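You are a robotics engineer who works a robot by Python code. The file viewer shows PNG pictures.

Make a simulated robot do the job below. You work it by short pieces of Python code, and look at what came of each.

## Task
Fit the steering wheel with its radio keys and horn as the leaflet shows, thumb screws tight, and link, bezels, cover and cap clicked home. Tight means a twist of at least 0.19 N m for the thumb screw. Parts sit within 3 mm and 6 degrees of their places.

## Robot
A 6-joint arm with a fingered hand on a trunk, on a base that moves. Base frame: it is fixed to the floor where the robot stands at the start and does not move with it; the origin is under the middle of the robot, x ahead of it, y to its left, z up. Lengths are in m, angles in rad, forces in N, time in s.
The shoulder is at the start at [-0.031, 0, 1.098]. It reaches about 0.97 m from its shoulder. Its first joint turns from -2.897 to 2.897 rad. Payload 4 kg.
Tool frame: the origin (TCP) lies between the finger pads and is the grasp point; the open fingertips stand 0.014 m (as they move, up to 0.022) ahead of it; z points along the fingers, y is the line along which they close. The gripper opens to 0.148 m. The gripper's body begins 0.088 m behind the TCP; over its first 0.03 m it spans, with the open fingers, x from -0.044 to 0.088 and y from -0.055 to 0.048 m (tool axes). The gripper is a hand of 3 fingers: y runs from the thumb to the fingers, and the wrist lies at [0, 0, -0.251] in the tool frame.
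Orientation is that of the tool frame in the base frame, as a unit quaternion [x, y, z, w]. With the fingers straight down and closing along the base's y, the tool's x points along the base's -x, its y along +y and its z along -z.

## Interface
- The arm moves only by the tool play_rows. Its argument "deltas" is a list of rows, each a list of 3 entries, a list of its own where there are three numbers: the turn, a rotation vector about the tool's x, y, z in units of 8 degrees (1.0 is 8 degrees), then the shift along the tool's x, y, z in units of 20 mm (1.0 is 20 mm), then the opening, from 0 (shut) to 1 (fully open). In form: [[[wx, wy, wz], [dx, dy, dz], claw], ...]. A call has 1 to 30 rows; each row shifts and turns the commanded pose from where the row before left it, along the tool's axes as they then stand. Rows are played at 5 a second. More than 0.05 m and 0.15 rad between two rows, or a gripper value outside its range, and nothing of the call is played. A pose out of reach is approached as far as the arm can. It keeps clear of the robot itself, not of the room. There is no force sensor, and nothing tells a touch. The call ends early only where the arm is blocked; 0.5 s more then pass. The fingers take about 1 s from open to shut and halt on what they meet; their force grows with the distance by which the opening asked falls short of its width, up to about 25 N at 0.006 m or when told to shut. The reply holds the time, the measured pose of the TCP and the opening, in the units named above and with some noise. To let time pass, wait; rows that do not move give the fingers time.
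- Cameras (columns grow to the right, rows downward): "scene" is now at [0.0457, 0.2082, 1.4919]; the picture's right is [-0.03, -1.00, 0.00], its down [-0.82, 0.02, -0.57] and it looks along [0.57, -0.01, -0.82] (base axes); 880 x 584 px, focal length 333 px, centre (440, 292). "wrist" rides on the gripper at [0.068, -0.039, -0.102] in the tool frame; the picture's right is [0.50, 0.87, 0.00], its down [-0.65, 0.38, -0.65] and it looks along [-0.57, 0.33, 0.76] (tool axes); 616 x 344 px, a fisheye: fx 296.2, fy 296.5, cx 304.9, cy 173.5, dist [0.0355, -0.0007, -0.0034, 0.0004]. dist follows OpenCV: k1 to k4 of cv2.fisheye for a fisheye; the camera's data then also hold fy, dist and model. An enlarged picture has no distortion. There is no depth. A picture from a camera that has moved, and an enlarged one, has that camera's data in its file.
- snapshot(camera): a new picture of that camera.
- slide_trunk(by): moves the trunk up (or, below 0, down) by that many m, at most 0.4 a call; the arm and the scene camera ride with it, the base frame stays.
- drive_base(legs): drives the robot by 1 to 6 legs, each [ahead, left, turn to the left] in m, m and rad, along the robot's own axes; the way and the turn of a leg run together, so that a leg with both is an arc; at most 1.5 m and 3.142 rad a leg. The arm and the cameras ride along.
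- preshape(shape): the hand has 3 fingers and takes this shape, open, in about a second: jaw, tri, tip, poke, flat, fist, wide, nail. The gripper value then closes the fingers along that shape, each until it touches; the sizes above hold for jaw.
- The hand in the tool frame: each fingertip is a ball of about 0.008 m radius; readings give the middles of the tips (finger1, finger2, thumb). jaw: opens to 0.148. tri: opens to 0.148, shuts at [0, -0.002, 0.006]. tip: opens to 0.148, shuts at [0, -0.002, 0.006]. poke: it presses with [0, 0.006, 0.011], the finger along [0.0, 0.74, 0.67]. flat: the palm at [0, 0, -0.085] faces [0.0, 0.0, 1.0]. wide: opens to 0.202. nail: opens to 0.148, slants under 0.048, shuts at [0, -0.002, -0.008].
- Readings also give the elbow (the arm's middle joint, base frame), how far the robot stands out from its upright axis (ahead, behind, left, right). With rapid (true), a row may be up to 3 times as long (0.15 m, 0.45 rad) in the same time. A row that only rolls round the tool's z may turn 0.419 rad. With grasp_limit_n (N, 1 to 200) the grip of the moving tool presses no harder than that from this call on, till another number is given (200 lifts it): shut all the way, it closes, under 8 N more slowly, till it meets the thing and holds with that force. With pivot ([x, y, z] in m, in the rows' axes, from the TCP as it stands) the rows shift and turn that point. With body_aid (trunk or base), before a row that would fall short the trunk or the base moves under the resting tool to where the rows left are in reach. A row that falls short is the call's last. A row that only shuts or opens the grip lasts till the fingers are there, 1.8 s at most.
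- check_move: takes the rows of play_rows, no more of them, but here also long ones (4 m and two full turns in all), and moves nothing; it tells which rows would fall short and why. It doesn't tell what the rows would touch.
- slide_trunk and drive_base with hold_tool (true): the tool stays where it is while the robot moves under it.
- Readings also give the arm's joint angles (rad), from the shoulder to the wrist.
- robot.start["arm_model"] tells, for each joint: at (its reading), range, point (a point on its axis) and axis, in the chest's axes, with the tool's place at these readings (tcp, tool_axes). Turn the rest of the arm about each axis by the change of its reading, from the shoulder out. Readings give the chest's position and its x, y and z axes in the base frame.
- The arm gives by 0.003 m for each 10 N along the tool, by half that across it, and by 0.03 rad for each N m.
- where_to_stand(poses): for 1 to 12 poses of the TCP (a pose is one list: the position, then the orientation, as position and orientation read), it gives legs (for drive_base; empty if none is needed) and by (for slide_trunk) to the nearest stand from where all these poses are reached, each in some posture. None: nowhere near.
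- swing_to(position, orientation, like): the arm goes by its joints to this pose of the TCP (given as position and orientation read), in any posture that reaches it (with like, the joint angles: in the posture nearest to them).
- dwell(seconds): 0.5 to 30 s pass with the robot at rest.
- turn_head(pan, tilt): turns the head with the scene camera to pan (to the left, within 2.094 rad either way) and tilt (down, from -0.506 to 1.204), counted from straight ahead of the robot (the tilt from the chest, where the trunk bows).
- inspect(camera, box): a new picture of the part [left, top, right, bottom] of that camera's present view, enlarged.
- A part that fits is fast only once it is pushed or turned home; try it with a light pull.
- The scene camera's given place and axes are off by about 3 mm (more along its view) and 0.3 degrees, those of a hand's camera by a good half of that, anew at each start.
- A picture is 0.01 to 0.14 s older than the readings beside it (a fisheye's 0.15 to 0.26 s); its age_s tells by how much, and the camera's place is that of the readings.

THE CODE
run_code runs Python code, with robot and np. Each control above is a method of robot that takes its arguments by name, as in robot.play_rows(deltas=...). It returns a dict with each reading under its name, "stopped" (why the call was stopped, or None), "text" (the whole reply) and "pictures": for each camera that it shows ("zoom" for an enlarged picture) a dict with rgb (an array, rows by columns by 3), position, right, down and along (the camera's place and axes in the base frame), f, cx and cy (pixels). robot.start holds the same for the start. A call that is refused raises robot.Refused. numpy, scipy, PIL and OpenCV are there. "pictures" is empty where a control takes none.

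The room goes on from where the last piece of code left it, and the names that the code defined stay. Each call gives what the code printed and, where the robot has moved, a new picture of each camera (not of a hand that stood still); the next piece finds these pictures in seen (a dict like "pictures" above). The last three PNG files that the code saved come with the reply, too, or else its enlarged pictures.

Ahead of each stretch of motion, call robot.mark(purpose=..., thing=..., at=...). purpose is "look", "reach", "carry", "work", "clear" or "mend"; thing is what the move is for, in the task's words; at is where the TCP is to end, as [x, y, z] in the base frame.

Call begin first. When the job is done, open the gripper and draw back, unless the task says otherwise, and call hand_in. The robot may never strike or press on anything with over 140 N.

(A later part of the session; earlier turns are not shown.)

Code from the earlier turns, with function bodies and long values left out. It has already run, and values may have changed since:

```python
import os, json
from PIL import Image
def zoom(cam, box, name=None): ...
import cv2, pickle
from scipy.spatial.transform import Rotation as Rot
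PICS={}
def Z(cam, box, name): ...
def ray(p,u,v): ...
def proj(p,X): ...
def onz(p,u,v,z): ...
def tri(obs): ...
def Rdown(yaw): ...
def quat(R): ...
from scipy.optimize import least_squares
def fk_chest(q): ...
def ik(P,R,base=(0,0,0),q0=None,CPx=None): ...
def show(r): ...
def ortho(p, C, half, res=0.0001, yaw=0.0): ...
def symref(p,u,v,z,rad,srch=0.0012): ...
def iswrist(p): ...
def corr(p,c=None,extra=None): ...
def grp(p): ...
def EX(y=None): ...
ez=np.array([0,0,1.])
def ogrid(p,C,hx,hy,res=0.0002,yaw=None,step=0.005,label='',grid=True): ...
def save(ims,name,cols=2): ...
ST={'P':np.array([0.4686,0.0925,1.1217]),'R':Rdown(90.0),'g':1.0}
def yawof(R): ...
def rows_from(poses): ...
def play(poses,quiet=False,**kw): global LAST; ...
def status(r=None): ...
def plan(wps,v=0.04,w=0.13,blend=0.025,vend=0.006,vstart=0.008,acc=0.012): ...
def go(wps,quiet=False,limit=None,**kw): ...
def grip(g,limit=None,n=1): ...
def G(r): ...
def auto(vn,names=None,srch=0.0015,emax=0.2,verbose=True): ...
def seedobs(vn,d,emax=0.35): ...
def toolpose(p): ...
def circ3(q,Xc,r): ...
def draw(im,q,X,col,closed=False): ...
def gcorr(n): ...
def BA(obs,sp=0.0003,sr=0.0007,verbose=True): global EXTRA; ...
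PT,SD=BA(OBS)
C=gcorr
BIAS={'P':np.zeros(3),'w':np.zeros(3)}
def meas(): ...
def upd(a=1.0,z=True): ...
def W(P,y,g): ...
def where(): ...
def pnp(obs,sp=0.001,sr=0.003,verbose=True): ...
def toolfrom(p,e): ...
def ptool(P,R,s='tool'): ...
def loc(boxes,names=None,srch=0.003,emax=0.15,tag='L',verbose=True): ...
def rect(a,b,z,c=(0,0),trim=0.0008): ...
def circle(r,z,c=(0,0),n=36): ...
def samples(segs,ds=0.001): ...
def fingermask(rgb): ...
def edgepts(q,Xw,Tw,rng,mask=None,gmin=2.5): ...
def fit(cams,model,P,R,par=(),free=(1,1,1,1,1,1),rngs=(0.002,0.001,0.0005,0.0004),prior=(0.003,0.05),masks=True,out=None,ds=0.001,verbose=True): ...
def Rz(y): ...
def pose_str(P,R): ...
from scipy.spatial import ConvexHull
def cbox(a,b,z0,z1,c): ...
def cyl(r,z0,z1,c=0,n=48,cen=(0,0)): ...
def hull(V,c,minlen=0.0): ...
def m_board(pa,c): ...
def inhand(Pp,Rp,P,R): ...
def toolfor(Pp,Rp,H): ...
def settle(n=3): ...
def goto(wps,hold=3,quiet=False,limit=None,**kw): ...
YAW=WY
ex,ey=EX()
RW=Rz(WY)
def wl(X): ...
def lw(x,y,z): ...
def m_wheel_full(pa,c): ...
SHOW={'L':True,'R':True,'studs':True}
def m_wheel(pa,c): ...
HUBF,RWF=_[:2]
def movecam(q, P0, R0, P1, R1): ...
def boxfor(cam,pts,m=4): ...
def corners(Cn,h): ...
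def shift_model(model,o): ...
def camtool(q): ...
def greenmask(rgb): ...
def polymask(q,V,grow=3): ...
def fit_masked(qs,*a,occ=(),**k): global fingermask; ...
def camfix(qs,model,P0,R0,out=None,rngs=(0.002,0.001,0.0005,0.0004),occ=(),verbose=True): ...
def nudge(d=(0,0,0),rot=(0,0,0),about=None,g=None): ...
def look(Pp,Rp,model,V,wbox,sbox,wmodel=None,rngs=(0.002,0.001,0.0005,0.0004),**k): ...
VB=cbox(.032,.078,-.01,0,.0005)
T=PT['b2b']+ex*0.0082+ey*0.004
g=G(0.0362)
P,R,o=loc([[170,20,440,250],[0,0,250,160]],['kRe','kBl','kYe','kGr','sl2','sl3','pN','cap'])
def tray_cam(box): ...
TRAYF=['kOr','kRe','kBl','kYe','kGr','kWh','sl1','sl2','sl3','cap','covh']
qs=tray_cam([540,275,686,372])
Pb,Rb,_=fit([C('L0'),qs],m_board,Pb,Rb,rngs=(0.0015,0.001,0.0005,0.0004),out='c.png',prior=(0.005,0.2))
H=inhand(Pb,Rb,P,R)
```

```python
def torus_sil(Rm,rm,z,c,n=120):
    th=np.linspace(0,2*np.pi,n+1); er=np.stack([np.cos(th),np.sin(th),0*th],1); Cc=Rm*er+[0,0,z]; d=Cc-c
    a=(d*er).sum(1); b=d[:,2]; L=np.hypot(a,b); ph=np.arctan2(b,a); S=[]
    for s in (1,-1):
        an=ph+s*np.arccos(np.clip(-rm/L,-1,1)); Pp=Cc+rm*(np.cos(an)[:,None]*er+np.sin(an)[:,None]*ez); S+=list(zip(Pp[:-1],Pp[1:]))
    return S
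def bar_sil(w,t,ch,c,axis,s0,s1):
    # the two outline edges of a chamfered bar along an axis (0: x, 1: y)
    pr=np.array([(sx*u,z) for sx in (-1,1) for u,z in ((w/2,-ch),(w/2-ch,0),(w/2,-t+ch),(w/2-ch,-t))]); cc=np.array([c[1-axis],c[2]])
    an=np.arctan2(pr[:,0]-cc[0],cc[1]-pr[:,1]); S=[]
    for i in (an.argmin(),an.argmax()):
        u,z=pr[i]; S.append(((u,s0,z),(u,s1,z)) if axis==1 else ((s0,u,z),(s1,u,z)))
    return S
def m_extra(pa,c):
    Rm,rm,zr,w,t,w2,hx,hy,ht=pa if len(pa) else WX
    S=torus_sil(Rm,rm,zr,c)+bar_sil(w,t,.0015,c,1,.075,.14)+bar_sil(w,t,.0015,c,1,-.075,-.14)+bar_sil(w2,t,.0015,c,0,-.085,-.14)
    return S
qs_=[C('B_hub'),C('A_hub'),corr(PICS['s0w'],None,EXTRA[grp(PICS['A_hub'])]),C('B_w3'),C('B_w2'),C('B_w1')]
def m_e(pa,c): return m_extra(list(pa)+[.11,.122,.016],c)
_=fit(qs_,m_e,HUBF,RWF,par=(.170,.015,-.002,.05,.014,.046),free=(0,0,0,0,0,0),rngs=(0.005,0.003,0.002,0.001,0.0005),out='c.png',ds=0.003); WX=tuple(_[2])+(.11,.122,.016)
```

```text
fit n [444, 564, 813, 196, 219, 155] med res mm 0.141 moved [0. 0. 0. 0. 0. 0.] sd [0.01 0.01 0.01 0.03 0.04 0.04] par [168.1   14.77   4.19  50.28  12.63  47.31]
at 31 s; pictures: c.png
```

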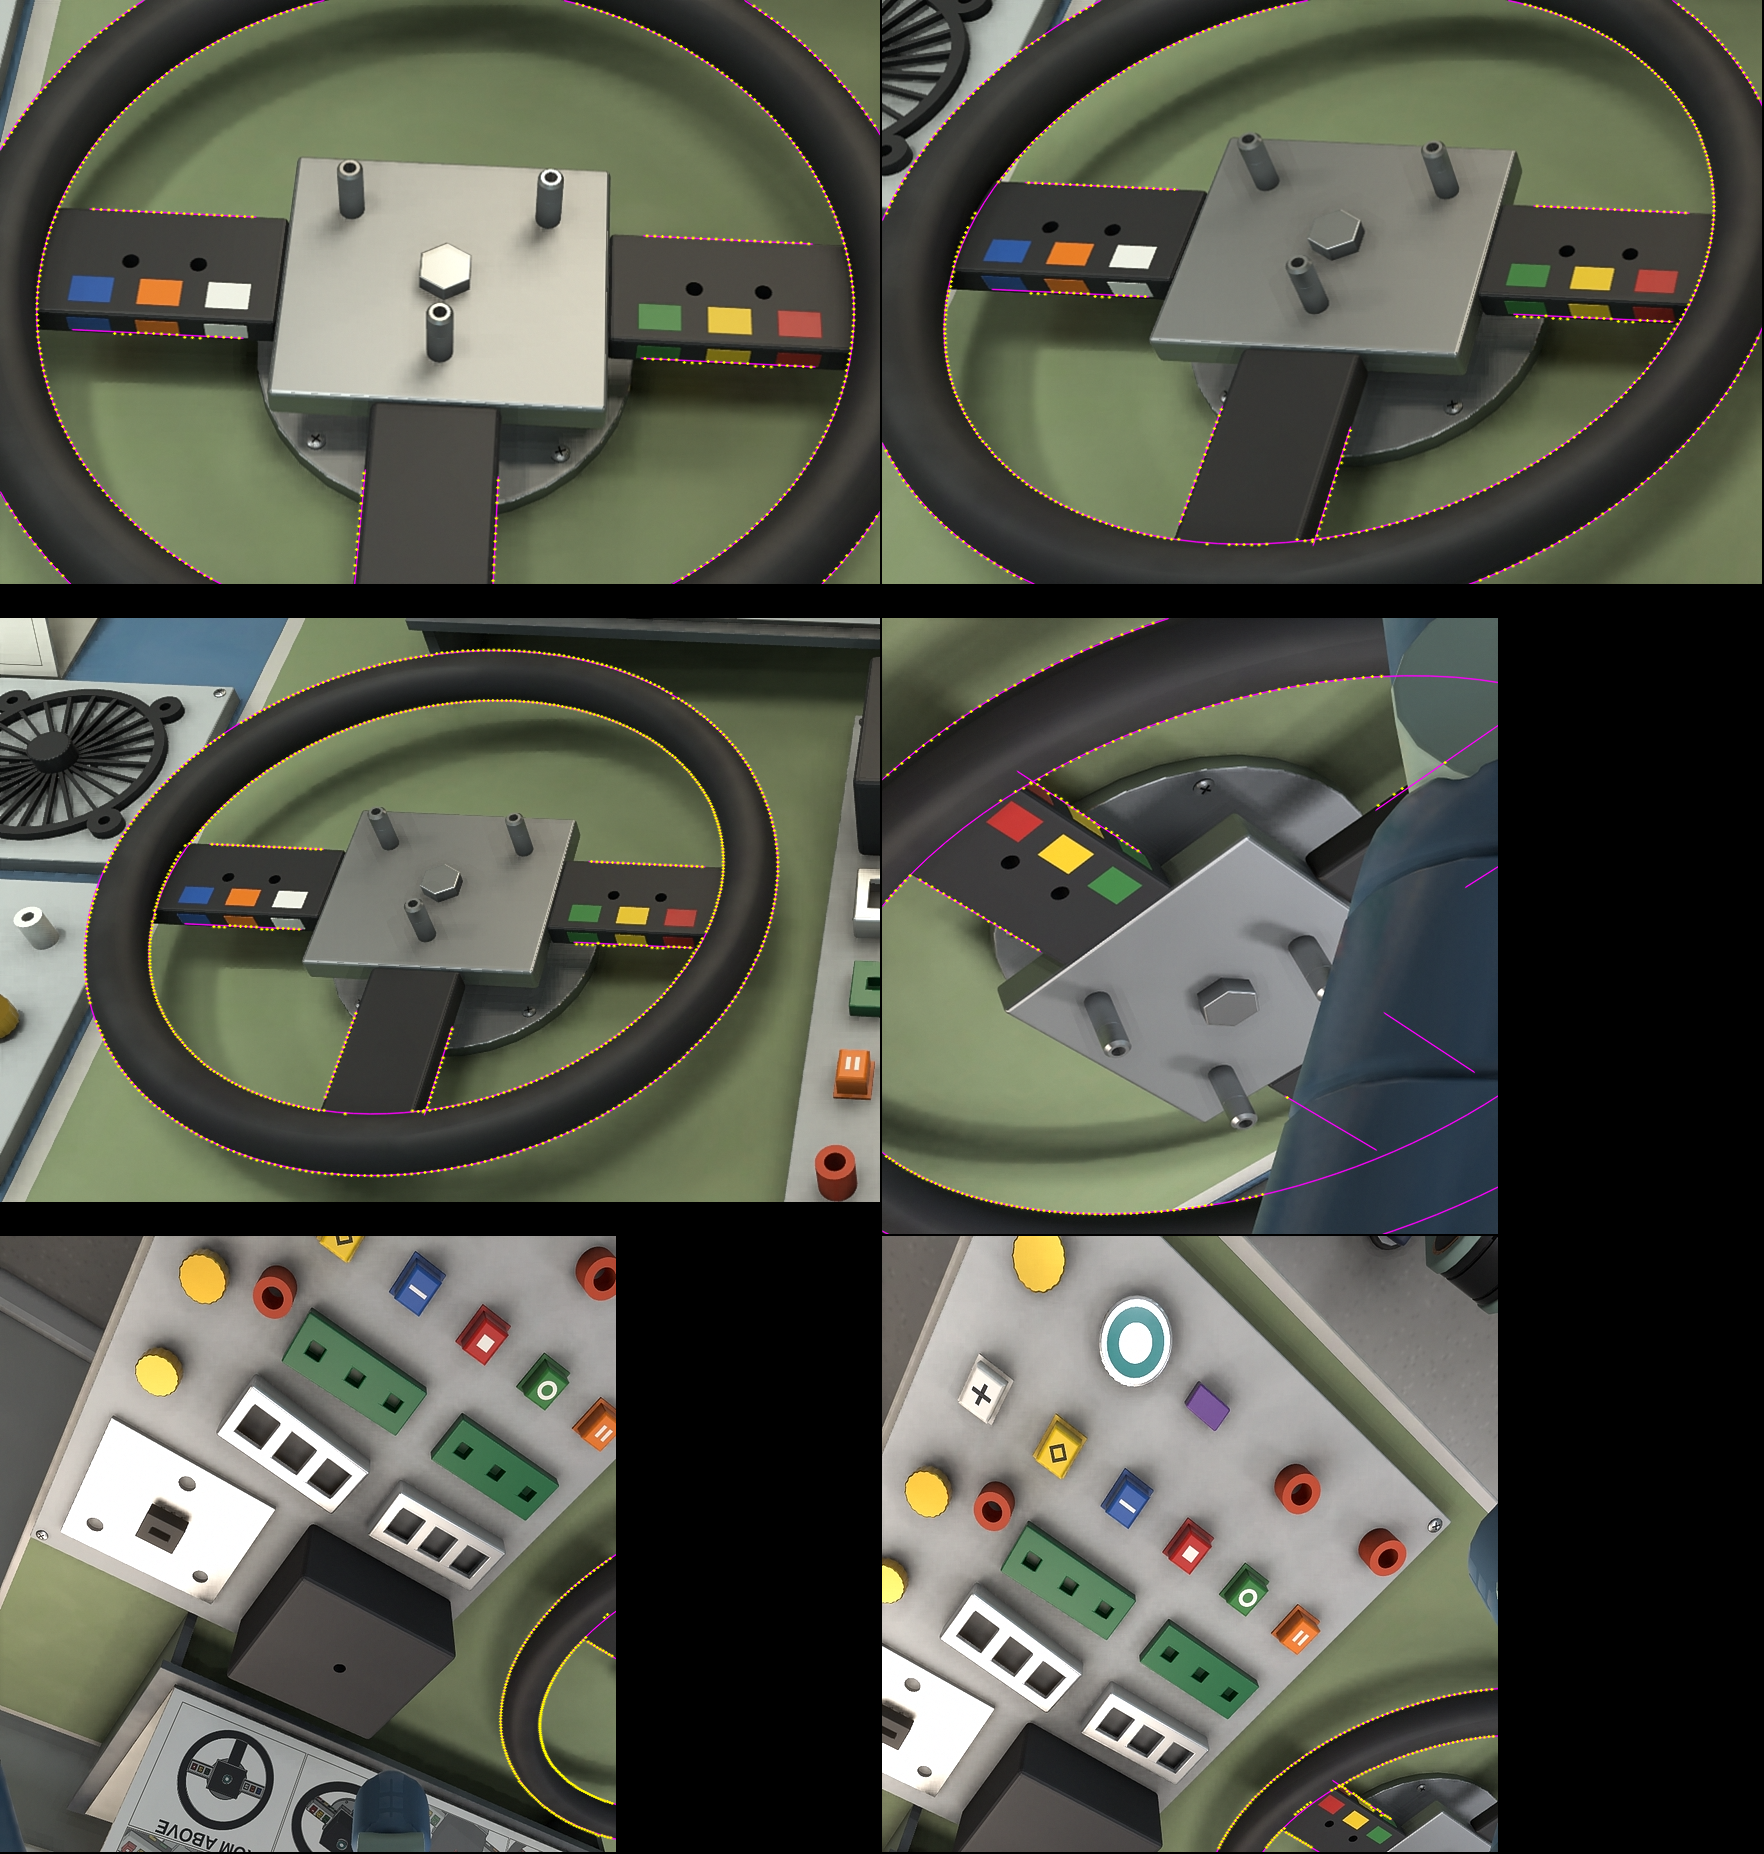

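```python
def m_wheel2(pa,c):
    S=m_wheel((),c)
    S+=[(a,a+(b-a)*0.12) for a,b in torus_sil(WX[0],WX[1],WX[2],c,n=180)]
    for s in bar_sil(WX[5],WX[4],.0015,c,0,-.085,-.14):
        if s[0][2]>-0.005: S+=[((x,s[0][1],s[0][2]),(x-.001,s[0][1],s[0][2])) for x in np.arange(-.085,-.14,-.003)]
    return S
SHOW['L']=False
Pt,Rt=toolfor(lw(0,-.1071,0.0225),RW,H); print(Pt)
BIAS['P']=np.array([0.0,-0.0003,-0.0008])
goto([W([0.553,0.135,0.945],Rt,0),W([Pt[0],Pt[1]-0.003,0.945],Rt,0),W(Pt,Rt,0)],blend=0.03,vend=0.003,acc=0.01)
Pb,Rb,P,R,qw,qs=look(lw(0,-.107,.0225),RW,m_board,VB,[120,0,490,260],[405,245,535,330],wmodel=m_wheel2)
```

```text
[0.5992 0.3698 0.9027]
t 33.8 cmd [0.5992 0.3701 0.9035] yaw -4.8 | meas-cmd mm [ 1.1  0.1 -0.8] mrad [-1. -1. -2.] w 0.0404 g 0.0
   tips [[0.0196, 0.0131, 0.0036], [-0.0198, 0.0131, 0.0051], [0.0003, -0.0302, 0.0059]] q [-0.175, 0.506, 0.0, 1.7, -0.035, 0.791, 0.283]
   fit n [102] med res mm 0.060 moved [ 0.5  0.9  0.2 -1.6 -0.7  0.3] sd [0.14 0.19 0.22 1.4  0.83 1.14] par []
   tool [599.61 369.68 902.32] yaw -4.94 tilt mrad [2.3 8.6] minus cmd mm [ 0.4  -0.45 -1.18] mrad [ 0.8  1.9 -2.1]
   fit n [298] med res mm 0.068 moved [ 0.5  3.2  0.2 -3.2  0.3 -2. ] sd [0.32 0.56 0.28 0.62 0.53 0.45] par []
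   fit n [240, 227] med res mm 0.070 moved [ 0.4 -0.1 -0.1  4.9 -5.5 -2.5] sd [0.02 0.02 0.04 0.96 2.31 0.64] par []
   part P [590.44 366.72 895.66] yaw -5.05  z-axis lean (along ex,ey) deg [-0.29 -0.31] wheel frame [   0.44 -107.09   22.37]
at 34 s; pictures: scene, wrist, a.png, b.png, c.png
```

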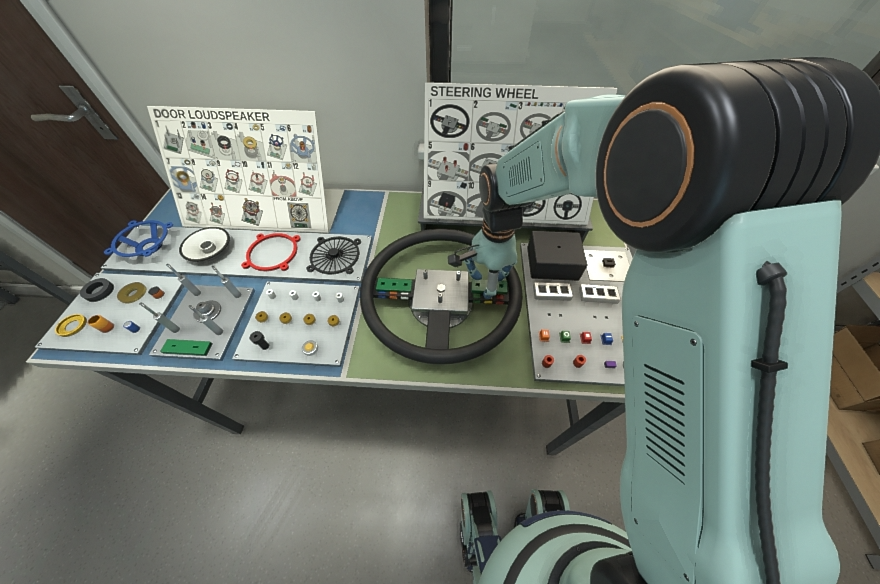

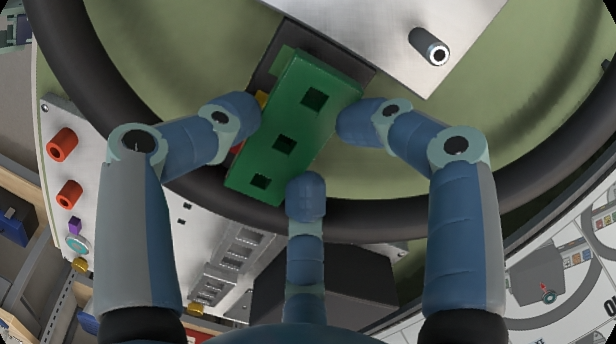

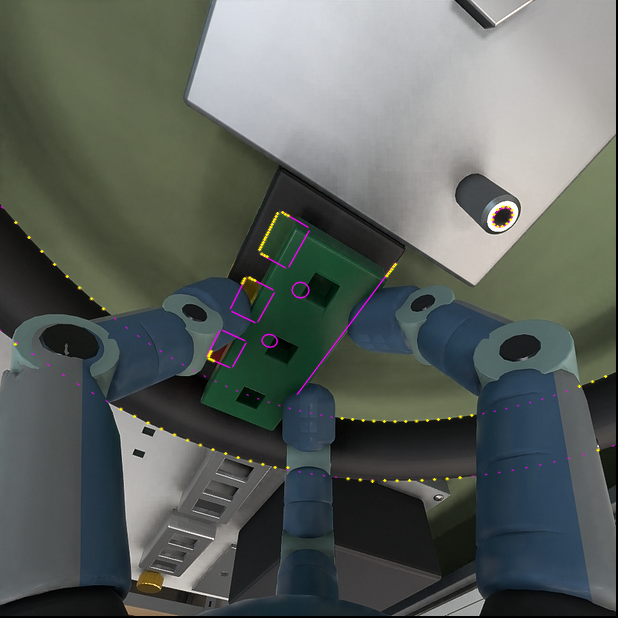

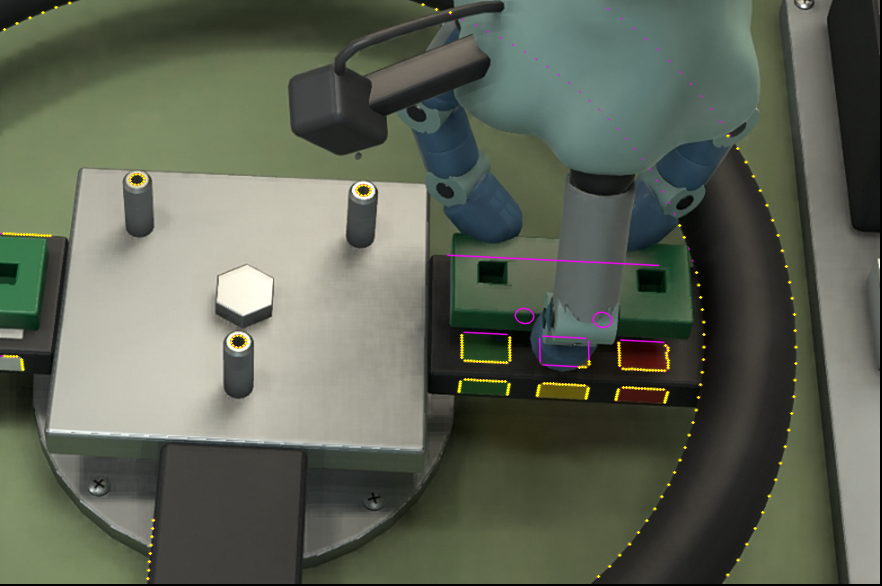

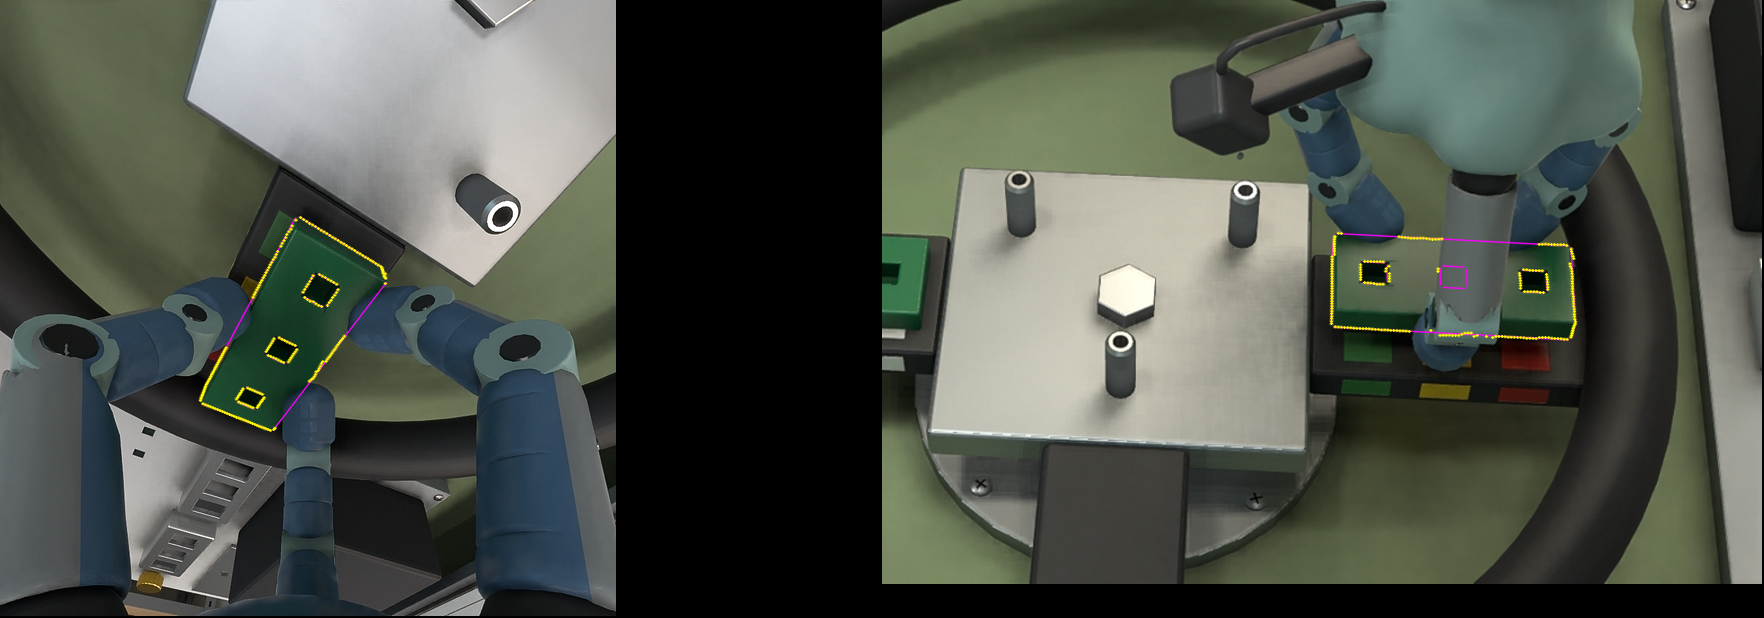

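```python
def fit(cams,model,P,R,par=(),free=(1,1,1,1,1,1),rngs=(0.002,0.001,0.0005,0.0004),prior=(0.003,0.05),masks=True,out=None,ds=0.001,verbose=True):
    P=np.array(P,float); R=np.array(R); P0,R0=P.copy(),R.copy(); par=np.array(par,float); fr=np.nonzero(free)[0]; npar=len(par)
    ms=[fingermask(q['rgb']) if masks else None for q in cams]; x=np.r_[np.zeros(len(fr)),par]
    def un(x):
        d=np.zeros(6); d[fr]=x[:len(fr)]; return P0+d[:3],Rot.from_rotvec(d[3:]).as_matrix()@R0,x[len(fr):],d
    for rng in rngs:
        P,R,pa,_=un(x); data=[]
        for q,m in zip(cams,ms):
            cl=R.T@(q['position']-P); X,Tn=samples(model(pa,cl),ds); J=[]
            for i in range(npar):
                p2=pa.copy(); p2[i]+=1e-7; X2=samples(model(p2,cl),ds)[0]; j=(X2-X)/1e-7 if len(X2)==len(X) else X*0
                j[np.linalg.norm(j,axis=1)>20]=0; J.append(j)
            Xw=X@R.T+P; uv=proj(q,Xw); Hh,Ww=q['rgb'].shape[:2]
            vis=((Xw-q['position'])@q['along']>0.02)&(uv[:,0]>0)&(uv[:,0]<Ww)&(uv[:,1]>0)&(uv[:,1]<Hh)
            X,Tn,Xw,J=X[vis],Tn[vis],Xw[vis],[j[vis] for j in J]
            if not len(X): continue
            E,n,ok,sc=edgepts(q,Xw,Tn@R.T,rng,m); data.append((q,X[ok],[j[ok] for j in J],E[ok],n[ok],sc,pa.copy()))
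        sg=max(0.00012,rng/5)
        def f(x,raw=False):
            P,R,pa,d=un(x); r=[np.zeros(0)]
            for q,X,J,E,n,sc,pa0 in data:
                Xx=X+sum((j*(a-b) for j,a,b in zip(J,pa,pa0)),0*X)
                if len(X): r.append(((proj(q,Xx@R.T+P)-E)*n).sum(1)/sc/sg)
            r=np.concatenate(r)
            if raw: return r*sg
            return np.r_[d[:3]/prior[0],d[3:]/prior[1],(pa-par)/0.01,0.5*np.sign(r)*np.sqrt(np.log1p(r*r))]
        s=least_squares(f,x,x_scale=0.001,max_nfev=30); x=s.x
    P,R,pa,d=un(x); sd=np.sqrt(np.abs(np.diag(np.linalg.pinv(s.jac.T@s.jac)))); r=f(x,True)
    if verbose: print('   fit n',[len(d_[1]) for d_ in data],'med res mm %.3f'%(np.median(abs(r))*1e3),'moved',(d*1e3).round(1),'sd',(sd*1e3).round(2),'par' if npar else '',(pa*1e3).round(2) if npar else '')
    if out:
        ims=[]
        for q,X,J,E,n,sc,_ in data:
            im=q['rgb'].copy()
            for a,b in model(pa,R.T@(q['position']-P)):
                Xs=np.array([a,b])@R.T+P
                if ((Xs-q['position'])@q['along']).min()>0.02: draw(im,q,Xs,(255,0,255))
            for e in E: cv2.circle(im,(int((e[0]-.5)*16),int((e[1]-.5)*16)),12,(255,255,0),-1,cv2.LINE_AA,4)
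            ims.append(im)
        save(ims,out,min(2,len(ims)))
    return P,R,pa
goto([nudge((-0.0005,0,-0.0015)),nudge((-0.0005,0,-0.0132))],v=0.0025,vstart=0.002,vend=0.002,blend=0.001)
Pb,Rb,P,R,qw,qs=look(lw(0,-.107,.0102),RW,m_board,VB,[120,0,490,260],[405,245,535,330],wmodel=m_wheel2)
os.remove('a.png'); os.remove('b.png')
```

```text
t 35.7 cmd [0.5987 0.3702 0.8903] yaw -4.8 | meas-cmd mm [-0.1  0.  -1.3] mrad [-1.  2. -2.] w 0.0406 g 0.0
   tips [[0.0206, 0.0128, 0.0039], [-0.0198, 0.0131, 0.0051], [-0.0002, -0.0288, 0.0062]] q [-0.175, 0.525, 0.0, 1.707, -0.035, 0.764, 0.284]
   fit n [142] med res mm 0.095 moved [-0.4  1.6  0.8  0.2 -0.6  0.5] sd [0.12 0.16 0.14 0.96 0.78 0.97]  
   tool [598.48 369.63 889.88] yaw -4.86 tilt mrad [1.8 9.7] minus cmd mm [-0.24 -0.55 -0.42] mrad [ 0.3  3.  -0.8]
   fit n [255] med res mm 0.075 moved [ 0.2  0.3  0.1 -0.  -0.1  0.2] sd [0.26 0.28 0.25 0.36 0.38 0.33]  
   fit n [236, 219] med res mm 0.066 moved [-0.6 -0.   0.2  5.1  5.4  1.1] sd [0.04 0.03 0.06 1.68 3.89 1.05]  
   part P [589.44 366.83 883.68] yaw -4.84  z-axis lean (along ex,ey) deg [ 0.33 -0.27] wheel frame [  -0.57 -107.07   10.39]
at 36 s; pictures: scene, wrist, c.png
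```

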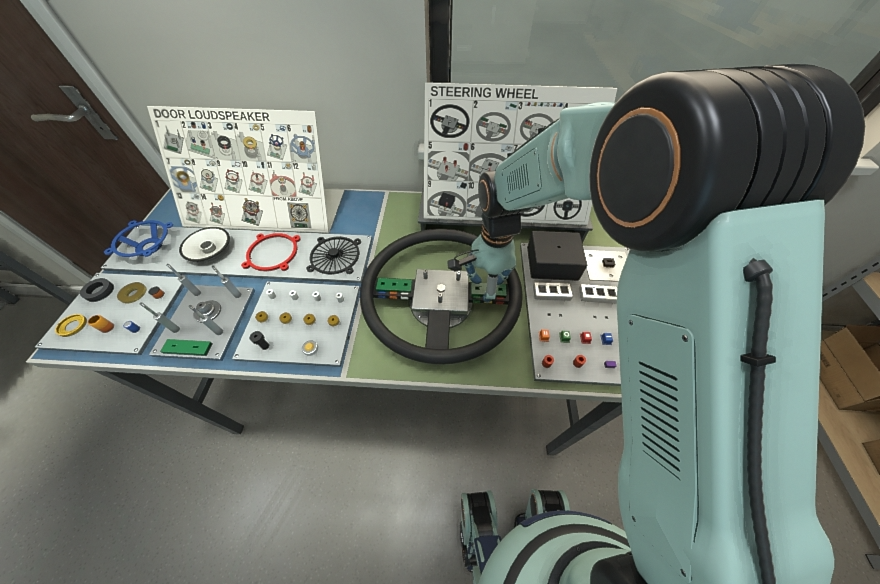

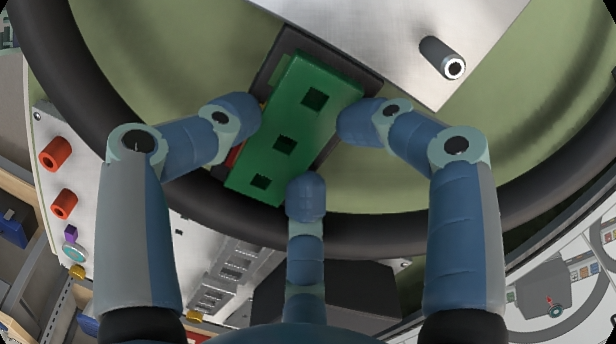

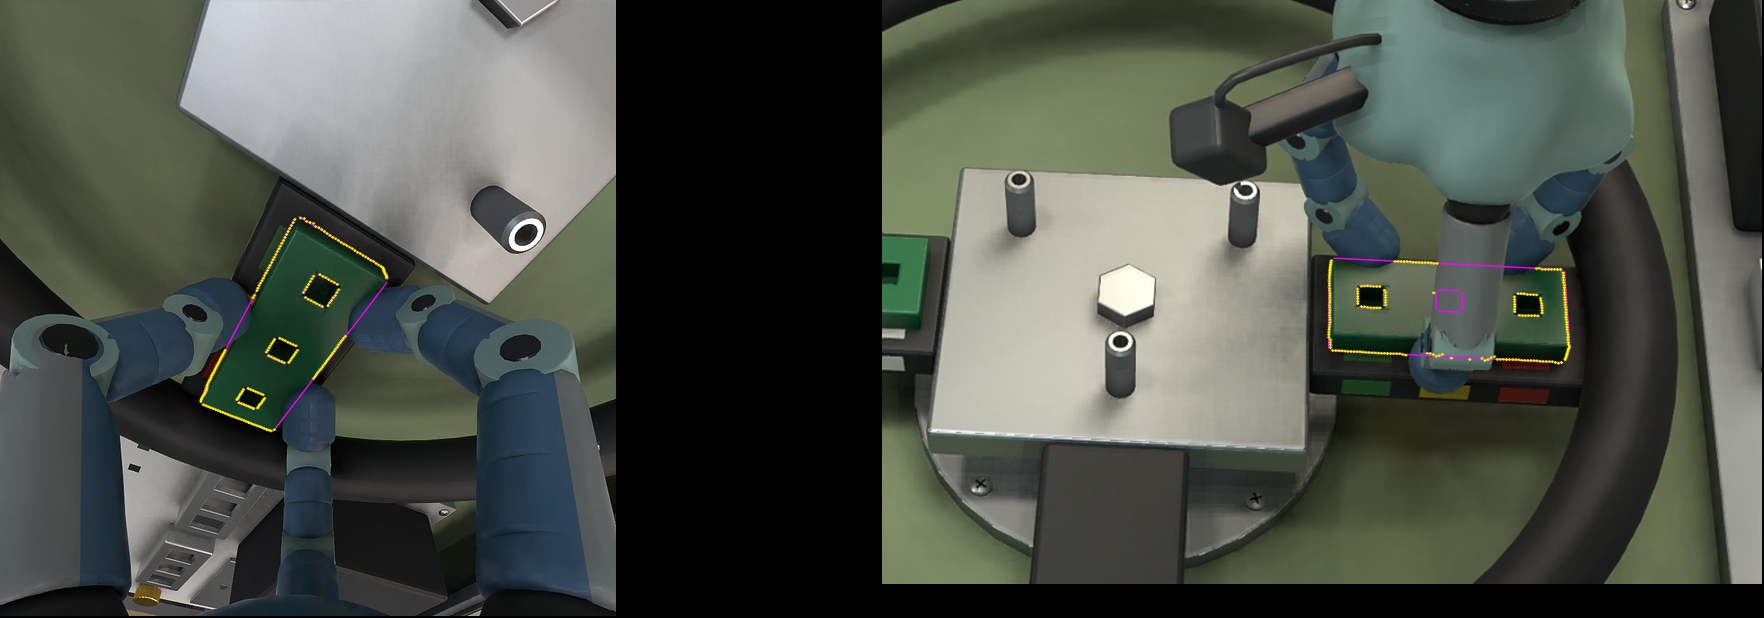

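```python
def chop(segs,ds=0.001):
    out=[]
    for a,b in segs:
        a=np.array(a,float); b=np.array(b,float); n=max(1,int(np.linalg.norm(b-a)/ds+0.63)); t=np.linspace(0,1,n+1)[:,None]; Pp=a+t*(b-a); out+=list(zip(Pp[:-1],Pp[1:]))
    return out
def visible(segs,c,pieces,eps=0.0002):
    if not segs: return segs
    M=np.array([(a+b)/2 for a,b in segs]); keep=np.ones(len(M),bool); D=c-M
    for V in pieces:
        eq=ConvexHull(V).equations; num=-(M@eq[:,:3].T+eq[:,3]+eps); den=D@eq[:,:3].T
        with np.errstate(all='ignore'): t=num/den
        t0=np.where(den<0,t,-np.inf).max(1); t1=np.where(den>0,t,np.inf).min(1)
        keep&=~((t1>np.maximum(t0,0)))
    return [s for s,k in zip(segs,keep) if k]
def solid(pieces,c,extra=(),minlen=0.0):
    S=[]
    for i,V in enumerate(pieces): S+=visible(chop(hull(V,c,minlen)),c,pieces[:i]+pieces[i+1:])
    return S+visible(chop(extra),c,pieces)
def poly(pts,z,trim=0.0004):
    S=[]
    for a,b in zip(pts,pts[1:]+pts[:1]):
        a=np.array([*a,z]); b=np.array([*b,z]); u=(b-a)/np.linalg.norm(b-a); S.append((a+u*trim,b-u*trim))
    return S
def symbol(k,z=0.0001):
    if k=='kRe': return rect(.0072,.0072,z,trim=.0004)
    if k=='kBl': return rect(.0022,.0102,z,trim=.0004)
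    if k=='kOr': return rect(.009,.002,z,(0,.0022),.0004)+rect(.009,.002,z,(0,-.0022),.0004)
    if k=='kWh': return [((s*.001,t*.0015,z),(s*.001,t*.0047,z)) for s in (-1,1) for t in (-1,1)]+[((t*.0015,s*.001,z),(t*.0047,s*.001,z)) for s in (-1,1) for t in (-1,1)]
    if k=='kGr': return circle(.0051,z,n=24)+circle(.0033,z,n=16)
    if k=='kYe': return poly([(.0058,0),(0,.0058),(-.0058,0),(0,-.0058)],z)+poly([(.0037,0),(0,.0037),(-.0037,0),(0,-.0037)],z)
def key_pieces(pa=()):
    a,b,h,ch,fa,fb,ft=pa if len(pa) else KD
    V=cbox(a,b,-h-0.002,0,ch); V[:,2]=np.maximum(V[:,2],-h+ft)
    return [V,cbox(fa,fb,-h,-h+ft,0.0002)]
def m_key(k,sym=True): return lambda pa,c: solid(key_pieces(pa),c,symbol(k) if sym else (),0.002)
KD=(.020,.016,.016,.0012,.024,.020,.0015)
Pk,Rk,pa=fit([C('B_w1'),C('A_trayN'),C('B_trayN'),C('C_w1'),C('w0')],m_key('kOr',False),PT['kOr'],Rz(-4.95),par=KD,free=(0,0,0,0,0,1),rngs=(0.001,0.0007,0.0005,0.0004)); print(pose_str(Pk,Rk))
Pk,Rk,pa=fit([C('B_w1'),C('A_trayN'),C('B_trayN'),C('C_w1'),C('w0')],m_key('kGr',False),PT['kGr'],Rz(-4.95),par=KD,free=(0,0,0,0,0,1),rngs=(0.001,0.0007,0.0005,0.0004)); print(pose_str(Pk,Rk))
KD=tuple(pa)
ims=[]
for k in ('kRe','kYe','kGr','kWh','kOr','kBl'):
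    im=ogrid(C('B_w1'),PT[k],0.014,0.014,res=0.00008,grid=False,label=k)
    for a,b in symbol(k):
        f=lambda X:(int((175-X[1]/0.00008)*16),int((175-X[0]/0.00008)*16))
        cv2.line(im,f(a),f(b),(0,255,255),1,cv2.LINE_AA,4)
    ims.append(im)
save(ims,'a.png',3)
fit([C('C_w1'),C('w0')],m_key('kGr'),PT['kGr'],Rz(-4.95),rngs=(0.0005,),out='b.png');
```

```text
fit n [150, 165, 149, 129, 148] med res mm 0.113 moved [ 0.   0.   0.   0.   0.  -2.1] sd [2.53 0.08 0.07 0.06 0.07 0.08 0.06 0.1 ] par [19.88 16.01 16.24  1.51 24.06 20.07  2.  ]
P [493.41 249.47 848.48] yaw -5.07  z-axis lean (along ex,ey) deg [0. 0.]
   fit n [150, 165, 137, 137, 153] med res mm 0.103 moved [ 0.   0.   0.   0.   0.  -0.3] sd [2.34 0.08 0.08 0.06 0.09 0.07 0.06 0.1 ] par [19.75 15.7  16.12  1.47 24.09 20.1   1.87]
P [489.49 204.6  848.48] yaw -4.97  z-axis lean (along ex,ey) deg [0. 0.]
   fit n [177, 193] med res mm 0.132 moved [  0.    0.2  -0.1 -21.    7.6   0.3] sd [0.05 0.06 0.04 6.89 4.08 3.81]
at 36 s; pictures: a.png, b.png
```

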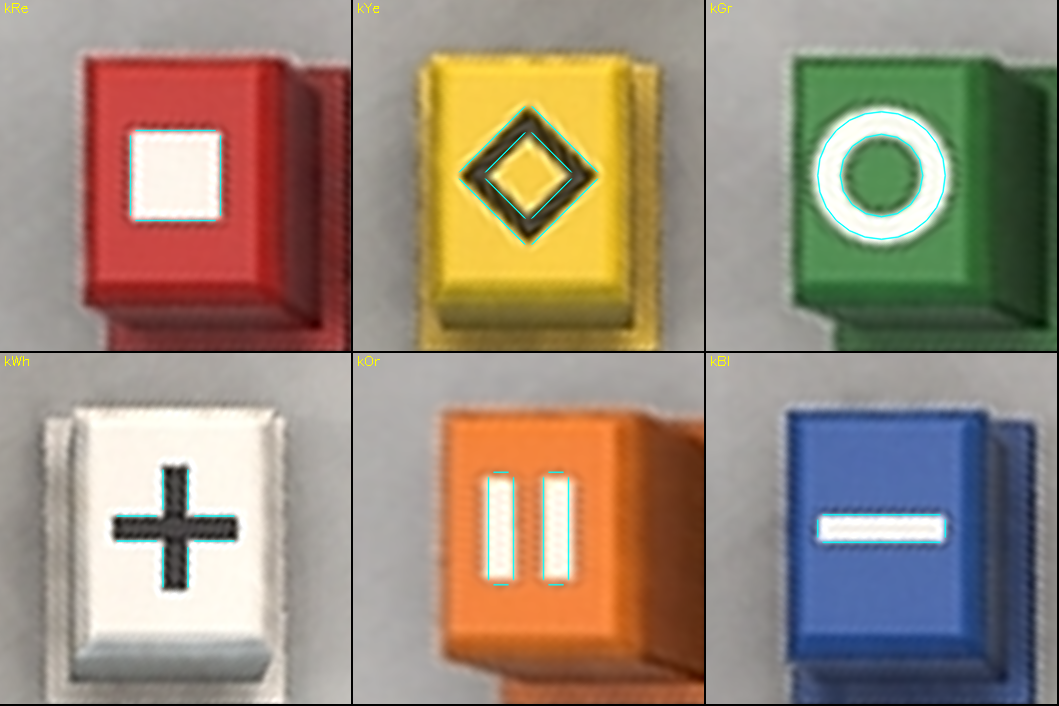

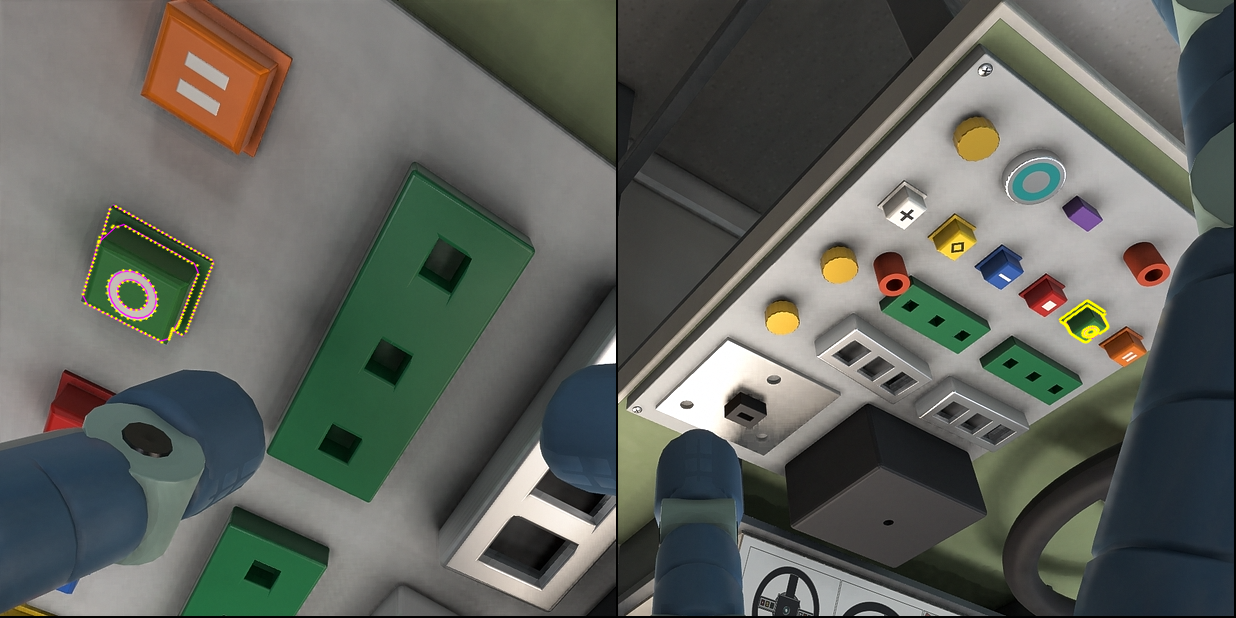

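```python
def symbol(k,z=0.0001):
    if k=='kRe': return rect(.0072,.0072,z,trim=.0004)
    if k=='kBl': return rect(.0022,.0102,z,trim=.0004)
    if k=='kOr': return rect(.0082,.0024,z,(0,.0023),.0004)+rect(.0082,.0024,z,(0,-.0023),.0004)
    if k=='kWh': return [((s*.001,t*.0015,z),(s*.001,t*.0047,z)) for s in (-1,1) for t in (-1,1)]+[((t*.0015,s*.001,z),(t*.0047,s*.001,z)) for s in (-1,1) for t in (-1,1)]+[((s*.005,-.0006,z),(s*.005,.0006,z)) for s in (-1,1)]+[((-.0006,s*.005,z),(.0006,s*.005,z)) for s in (-1,1)]
    if k=='kGr': return circle(.00535,z,n=24)+circle(.0032,z,n=16)
    if k=='kYe': return poly([(.0057,0),(0,.0057),(-.0057,0),(0,-.0057)],z)+poly([(.0033,0),(0,.0033),(-.0033,0),(0,-.0033)],z)
def key_pieces(pa=()):
    a,b,h,ch,fa,fb,ft=pa if len(pa) else KD; cv=0.0004; V=[]
    for sx in (-1,1):
        for sy in (-1,1):
            for z in (-h+ft,-ch): V+=[(sx*a/2,sy*(b/2-cv),z),(sx*(a/2-cv),sy*b/2,z)]
            V.append((sx*(a/2-ch),sy*(b/2-ch),0))
    return [np.array(V),cbox(fa,fb,-h,-h+ft,0.0002)]
KD=(.020,.016,.0161,.0014,.024,.020,.002)
KP={}
for k in ('kRe','kYe','kGr','kWh','kOr','kBl'):
    Pk,Rk,pa=fit([C('B_w1'),C('A_trayN'),C('B_trayN'),C('w0')],m_key(k),PT[k],Rz(-4.95),rngs=(0.0007,0.0004),verbose=False); print(k,pose_str(Pk,Rk))
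KZ=0.852
def keyT(k,yaw): return np.r_[(PT[k]+Rdown(yaw)[:,1]*0.0031)[:2],KZ]
robot.mark(purpose='clear',thing='right key board',at=[0.599,0.37,0.94])
play([(ST['P'],ST['R'],G(0.037))],quiet=True)
ky=YAW-90; T=keyT('kRe',ky)
BIAS['P']=np.array([0.0,-0.0005,-0.0008])
robot.mark(purpose='reach',thing='red key',at=T.tolist())
goto([nudge((0,0,0.05)),W([T[0]+0.008,T[1]+0.02,0.935],ky,G(0.024)),W(T+[0,0,0.02],ky,G(0.024))],vstart=0.005,blend=0.03)
TRAYF=['kOr','kRe','kBl','kYe','kGr','kWh','sl1','sl2','sl3','cap','covh']
P,R,o=loc([[170,20,440,250],[350,0,616,250],[0,0,250,200]],TRAYF)
print('err',RW.T@(P-T)*1e3)
Image.fromarray(PICS['L0']['rgb']).save('b.png')
p=Z('scene',[360,255,520,335],'a')
```

```text
kRe P [485.56 159.69 848.5 ] yaw -4.87  z-axis lean (along ex,ey) deg [0.41 0.04]
kYe P [477.7   70.02 848.51] yaw -4.96  z-axis lean (along ex,ey) deg [0.45 0.3 ]
kGr P [489.44 204.53 848.43] yaw -4.79  z-axis lean (along ex,ey) deg [ 0.28 -0.3 ]
kWh P [473.8   25.13 848.43] yaw -4.99  z-axis lean (along ex,ey) deg [0.13 0.48]
kOr P [493.37 249.49 848.38] yaw -4.94  z-axis lean (along ex,ey) deg [0.58 0.2 ]
kBl P [481.65 114.75 848.31] yaw -4.99  z-axis lean (along ex,ey) deg [ 0.34 -0.37]
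t 41.6 cmd [0.4853 0.1571 0.8728] yaw -94.9 | meas-cmd mm [-0.1 -0.2 -2.4] mrad [ 2. -0.  5.] w 0.0324 g 0.216
   tips [[0.0204, 0.0121, 0.007], [-0.0194, 0.0115, 0.006], [0.0, -0.0234, 0.0056]] q [0.302, 0.375, 0.0, 2.101, 0.096, 0.518, 1.269]
   pnp ex [-0.93 -2.55 -1.03  1.26  0.08  0.33] sd [0.12 0.13 0.1  0.75 0.89 0.46] {'kRe': 0.02, 'kBl': 0.06, 'kGr': 0.04, 'sl2': 0.04, 'cap': 0.04, 'sl3': 0.06, 'kOr': 0.05}
   tool [484.08 155.1  871.25] yaw -94.65 tilt mrad [1.1 0.4] minus cmd mm [-1.25 -2.02 -1.55] mrad [1.1 0.4 4.4]
err [-1.1117 -1.6201 19.2536]
at 42 s; pictures: scene, wrist, b.png, a.png
```

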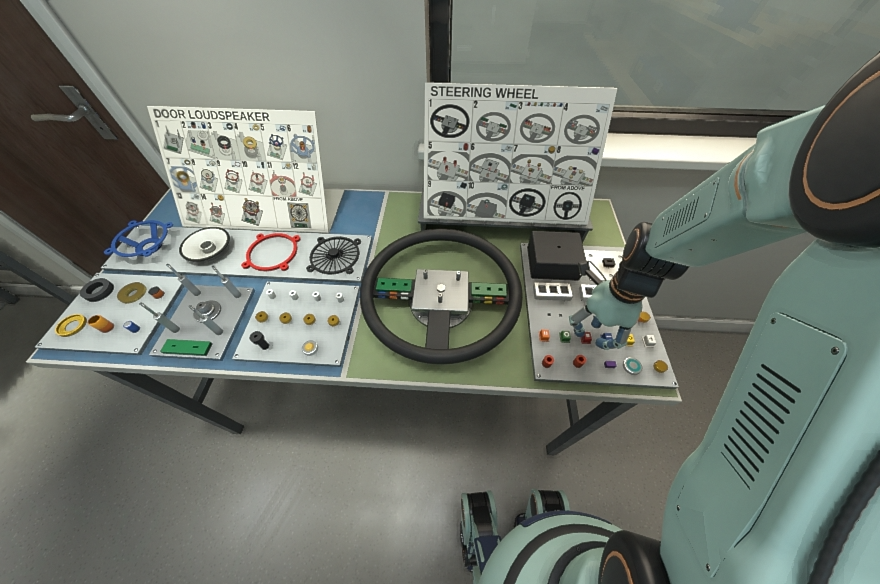

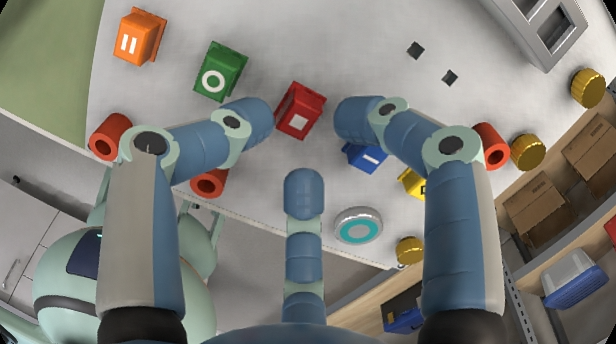

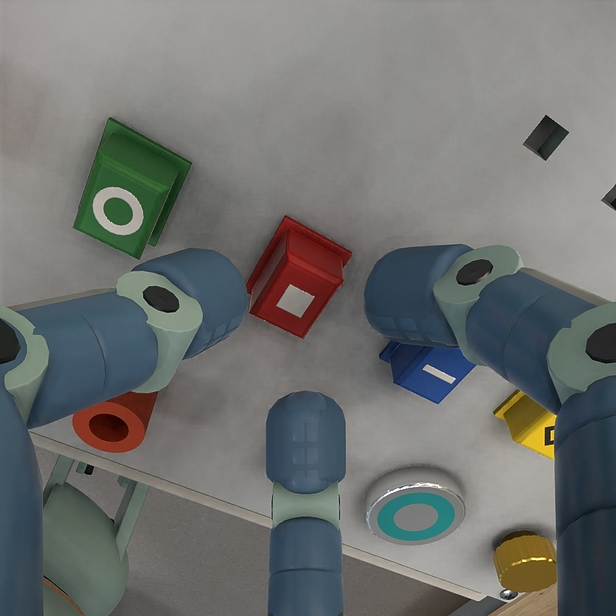

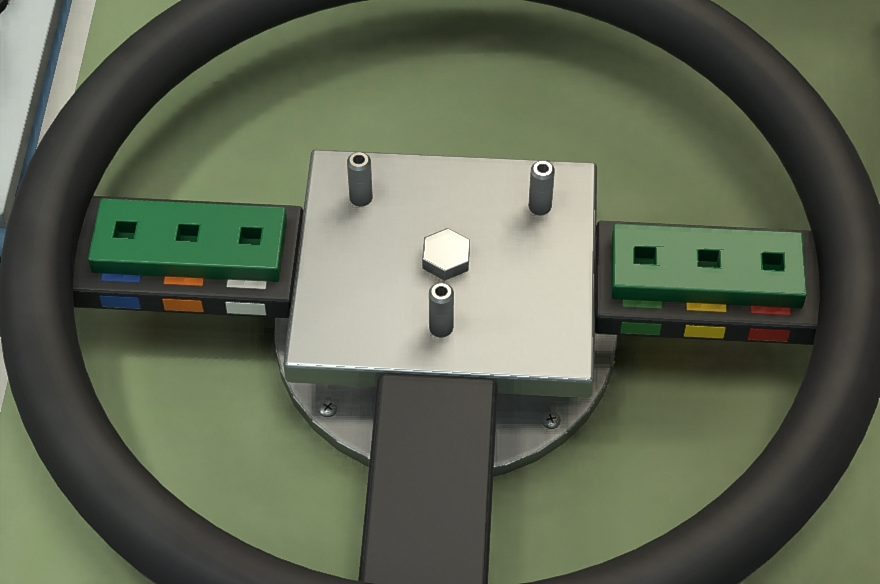

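```python
PICS['boards']=PICS['a']
HE=[]
def rec(tag='L0'):
    HE.append((dict((k,v) for k,v in PICS[tag].items() if k!='rgb'),EXTRA[grp(PICS[tag])].copy()))
rec()
goto([nudge((0.0004,0.0009,-0.004)),nudge((0.0004,0.0009,-0.0195))],v=0.006,vstart=0.004,vend=0.002,acc=0.002,blend=0.002,hold=0)
grip(0.0,limit=6)
P,R,o=loc([[170,20,440,250],[350,0,616,250],[0,0,250,200]],[k for k in TRAYF if k!='kRe']); rec()
print('err',RW.T@(P-T)*1e3)
qw=corr(zoom('wrist',[240,75,370,205]),None,EXTRA[grp(PICS['L0'])])
Pk,Rk,_=fit([qw],m_key('kRe'),PT['kRe'],Rz(-4.9),out='c.png',prior=(0.003,0.1)); print(pose_str(Pk,Rk),inhand(Pk,Rk,P,R)[0]*1e3)
p=Z('scene',[555,305,635,360],'a')
```

```text
t 42.9 cmd [0.4858 0.158  0.8533] yaw -94.9 | meas-cmd mm [-0.3  1.2 -2.3] mrad [ 2. -2.  5.] w 0.0324 g 0.216
   tips [[0.0204, 0.0121, 0.007], [-0.0194, 0.0115, 0.006], [0.0, -0.0234, 0.0056]] q [0.297, 0.421, 0.0, 2.101, 0.103, 0.471, 1.267]
t 44.0 cmd [0.4858 0.158  0.8533] yaw -94.9 | meas-cmd mm [-0.5  1.2 -2.2] mrad [ 2. -0.  5.] w 0.0189 g 0.0
   tips [[0.015, 0.0087, 0.0067], [-0.0144, 0.0094, 0.0067], [-0.0002, -0.0155, 0.0056]] q [0.297, 0.421, 0.0, 2.103, 0.103, 0.471, 1.267]
   pnp ex [-0.68 -2.29 -0.03 -0.43  0.39 -1.57] sd [0.09 0.11 0.09 0.58 0.83 0.42] {'kBl': 0.03, 'kGr': 0.01, 'cap': 0.05, 'sl3': 0.04, 'kOr': 0.04, 'sl1': 0.04}
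   tool [484.96 156.3  852.06] yaw -94.64 tilt mrad [0.6 0.1] minus cmd mm [-0.84 -1.68 -1.24] mrad [0.6 0.1 4.6]
err [-0.3381 -0.3499  0.0611]
   fit n [110] med res mm 0.037 moved [ -1.3  -1.   -1.7  22.7 -19.1 -11.1] sd [ 0.22  0.12  0.32 11.53  9.31  9.23]  
P [484.32 158.75 846.87] yaw -5.55  z-axis lean (along ex,ey) deg [-0.99 -1.38] [-0.8323 -2.3939  5.1901]
at 44 s; pictures: scene, wrist, c.png, a.png
```

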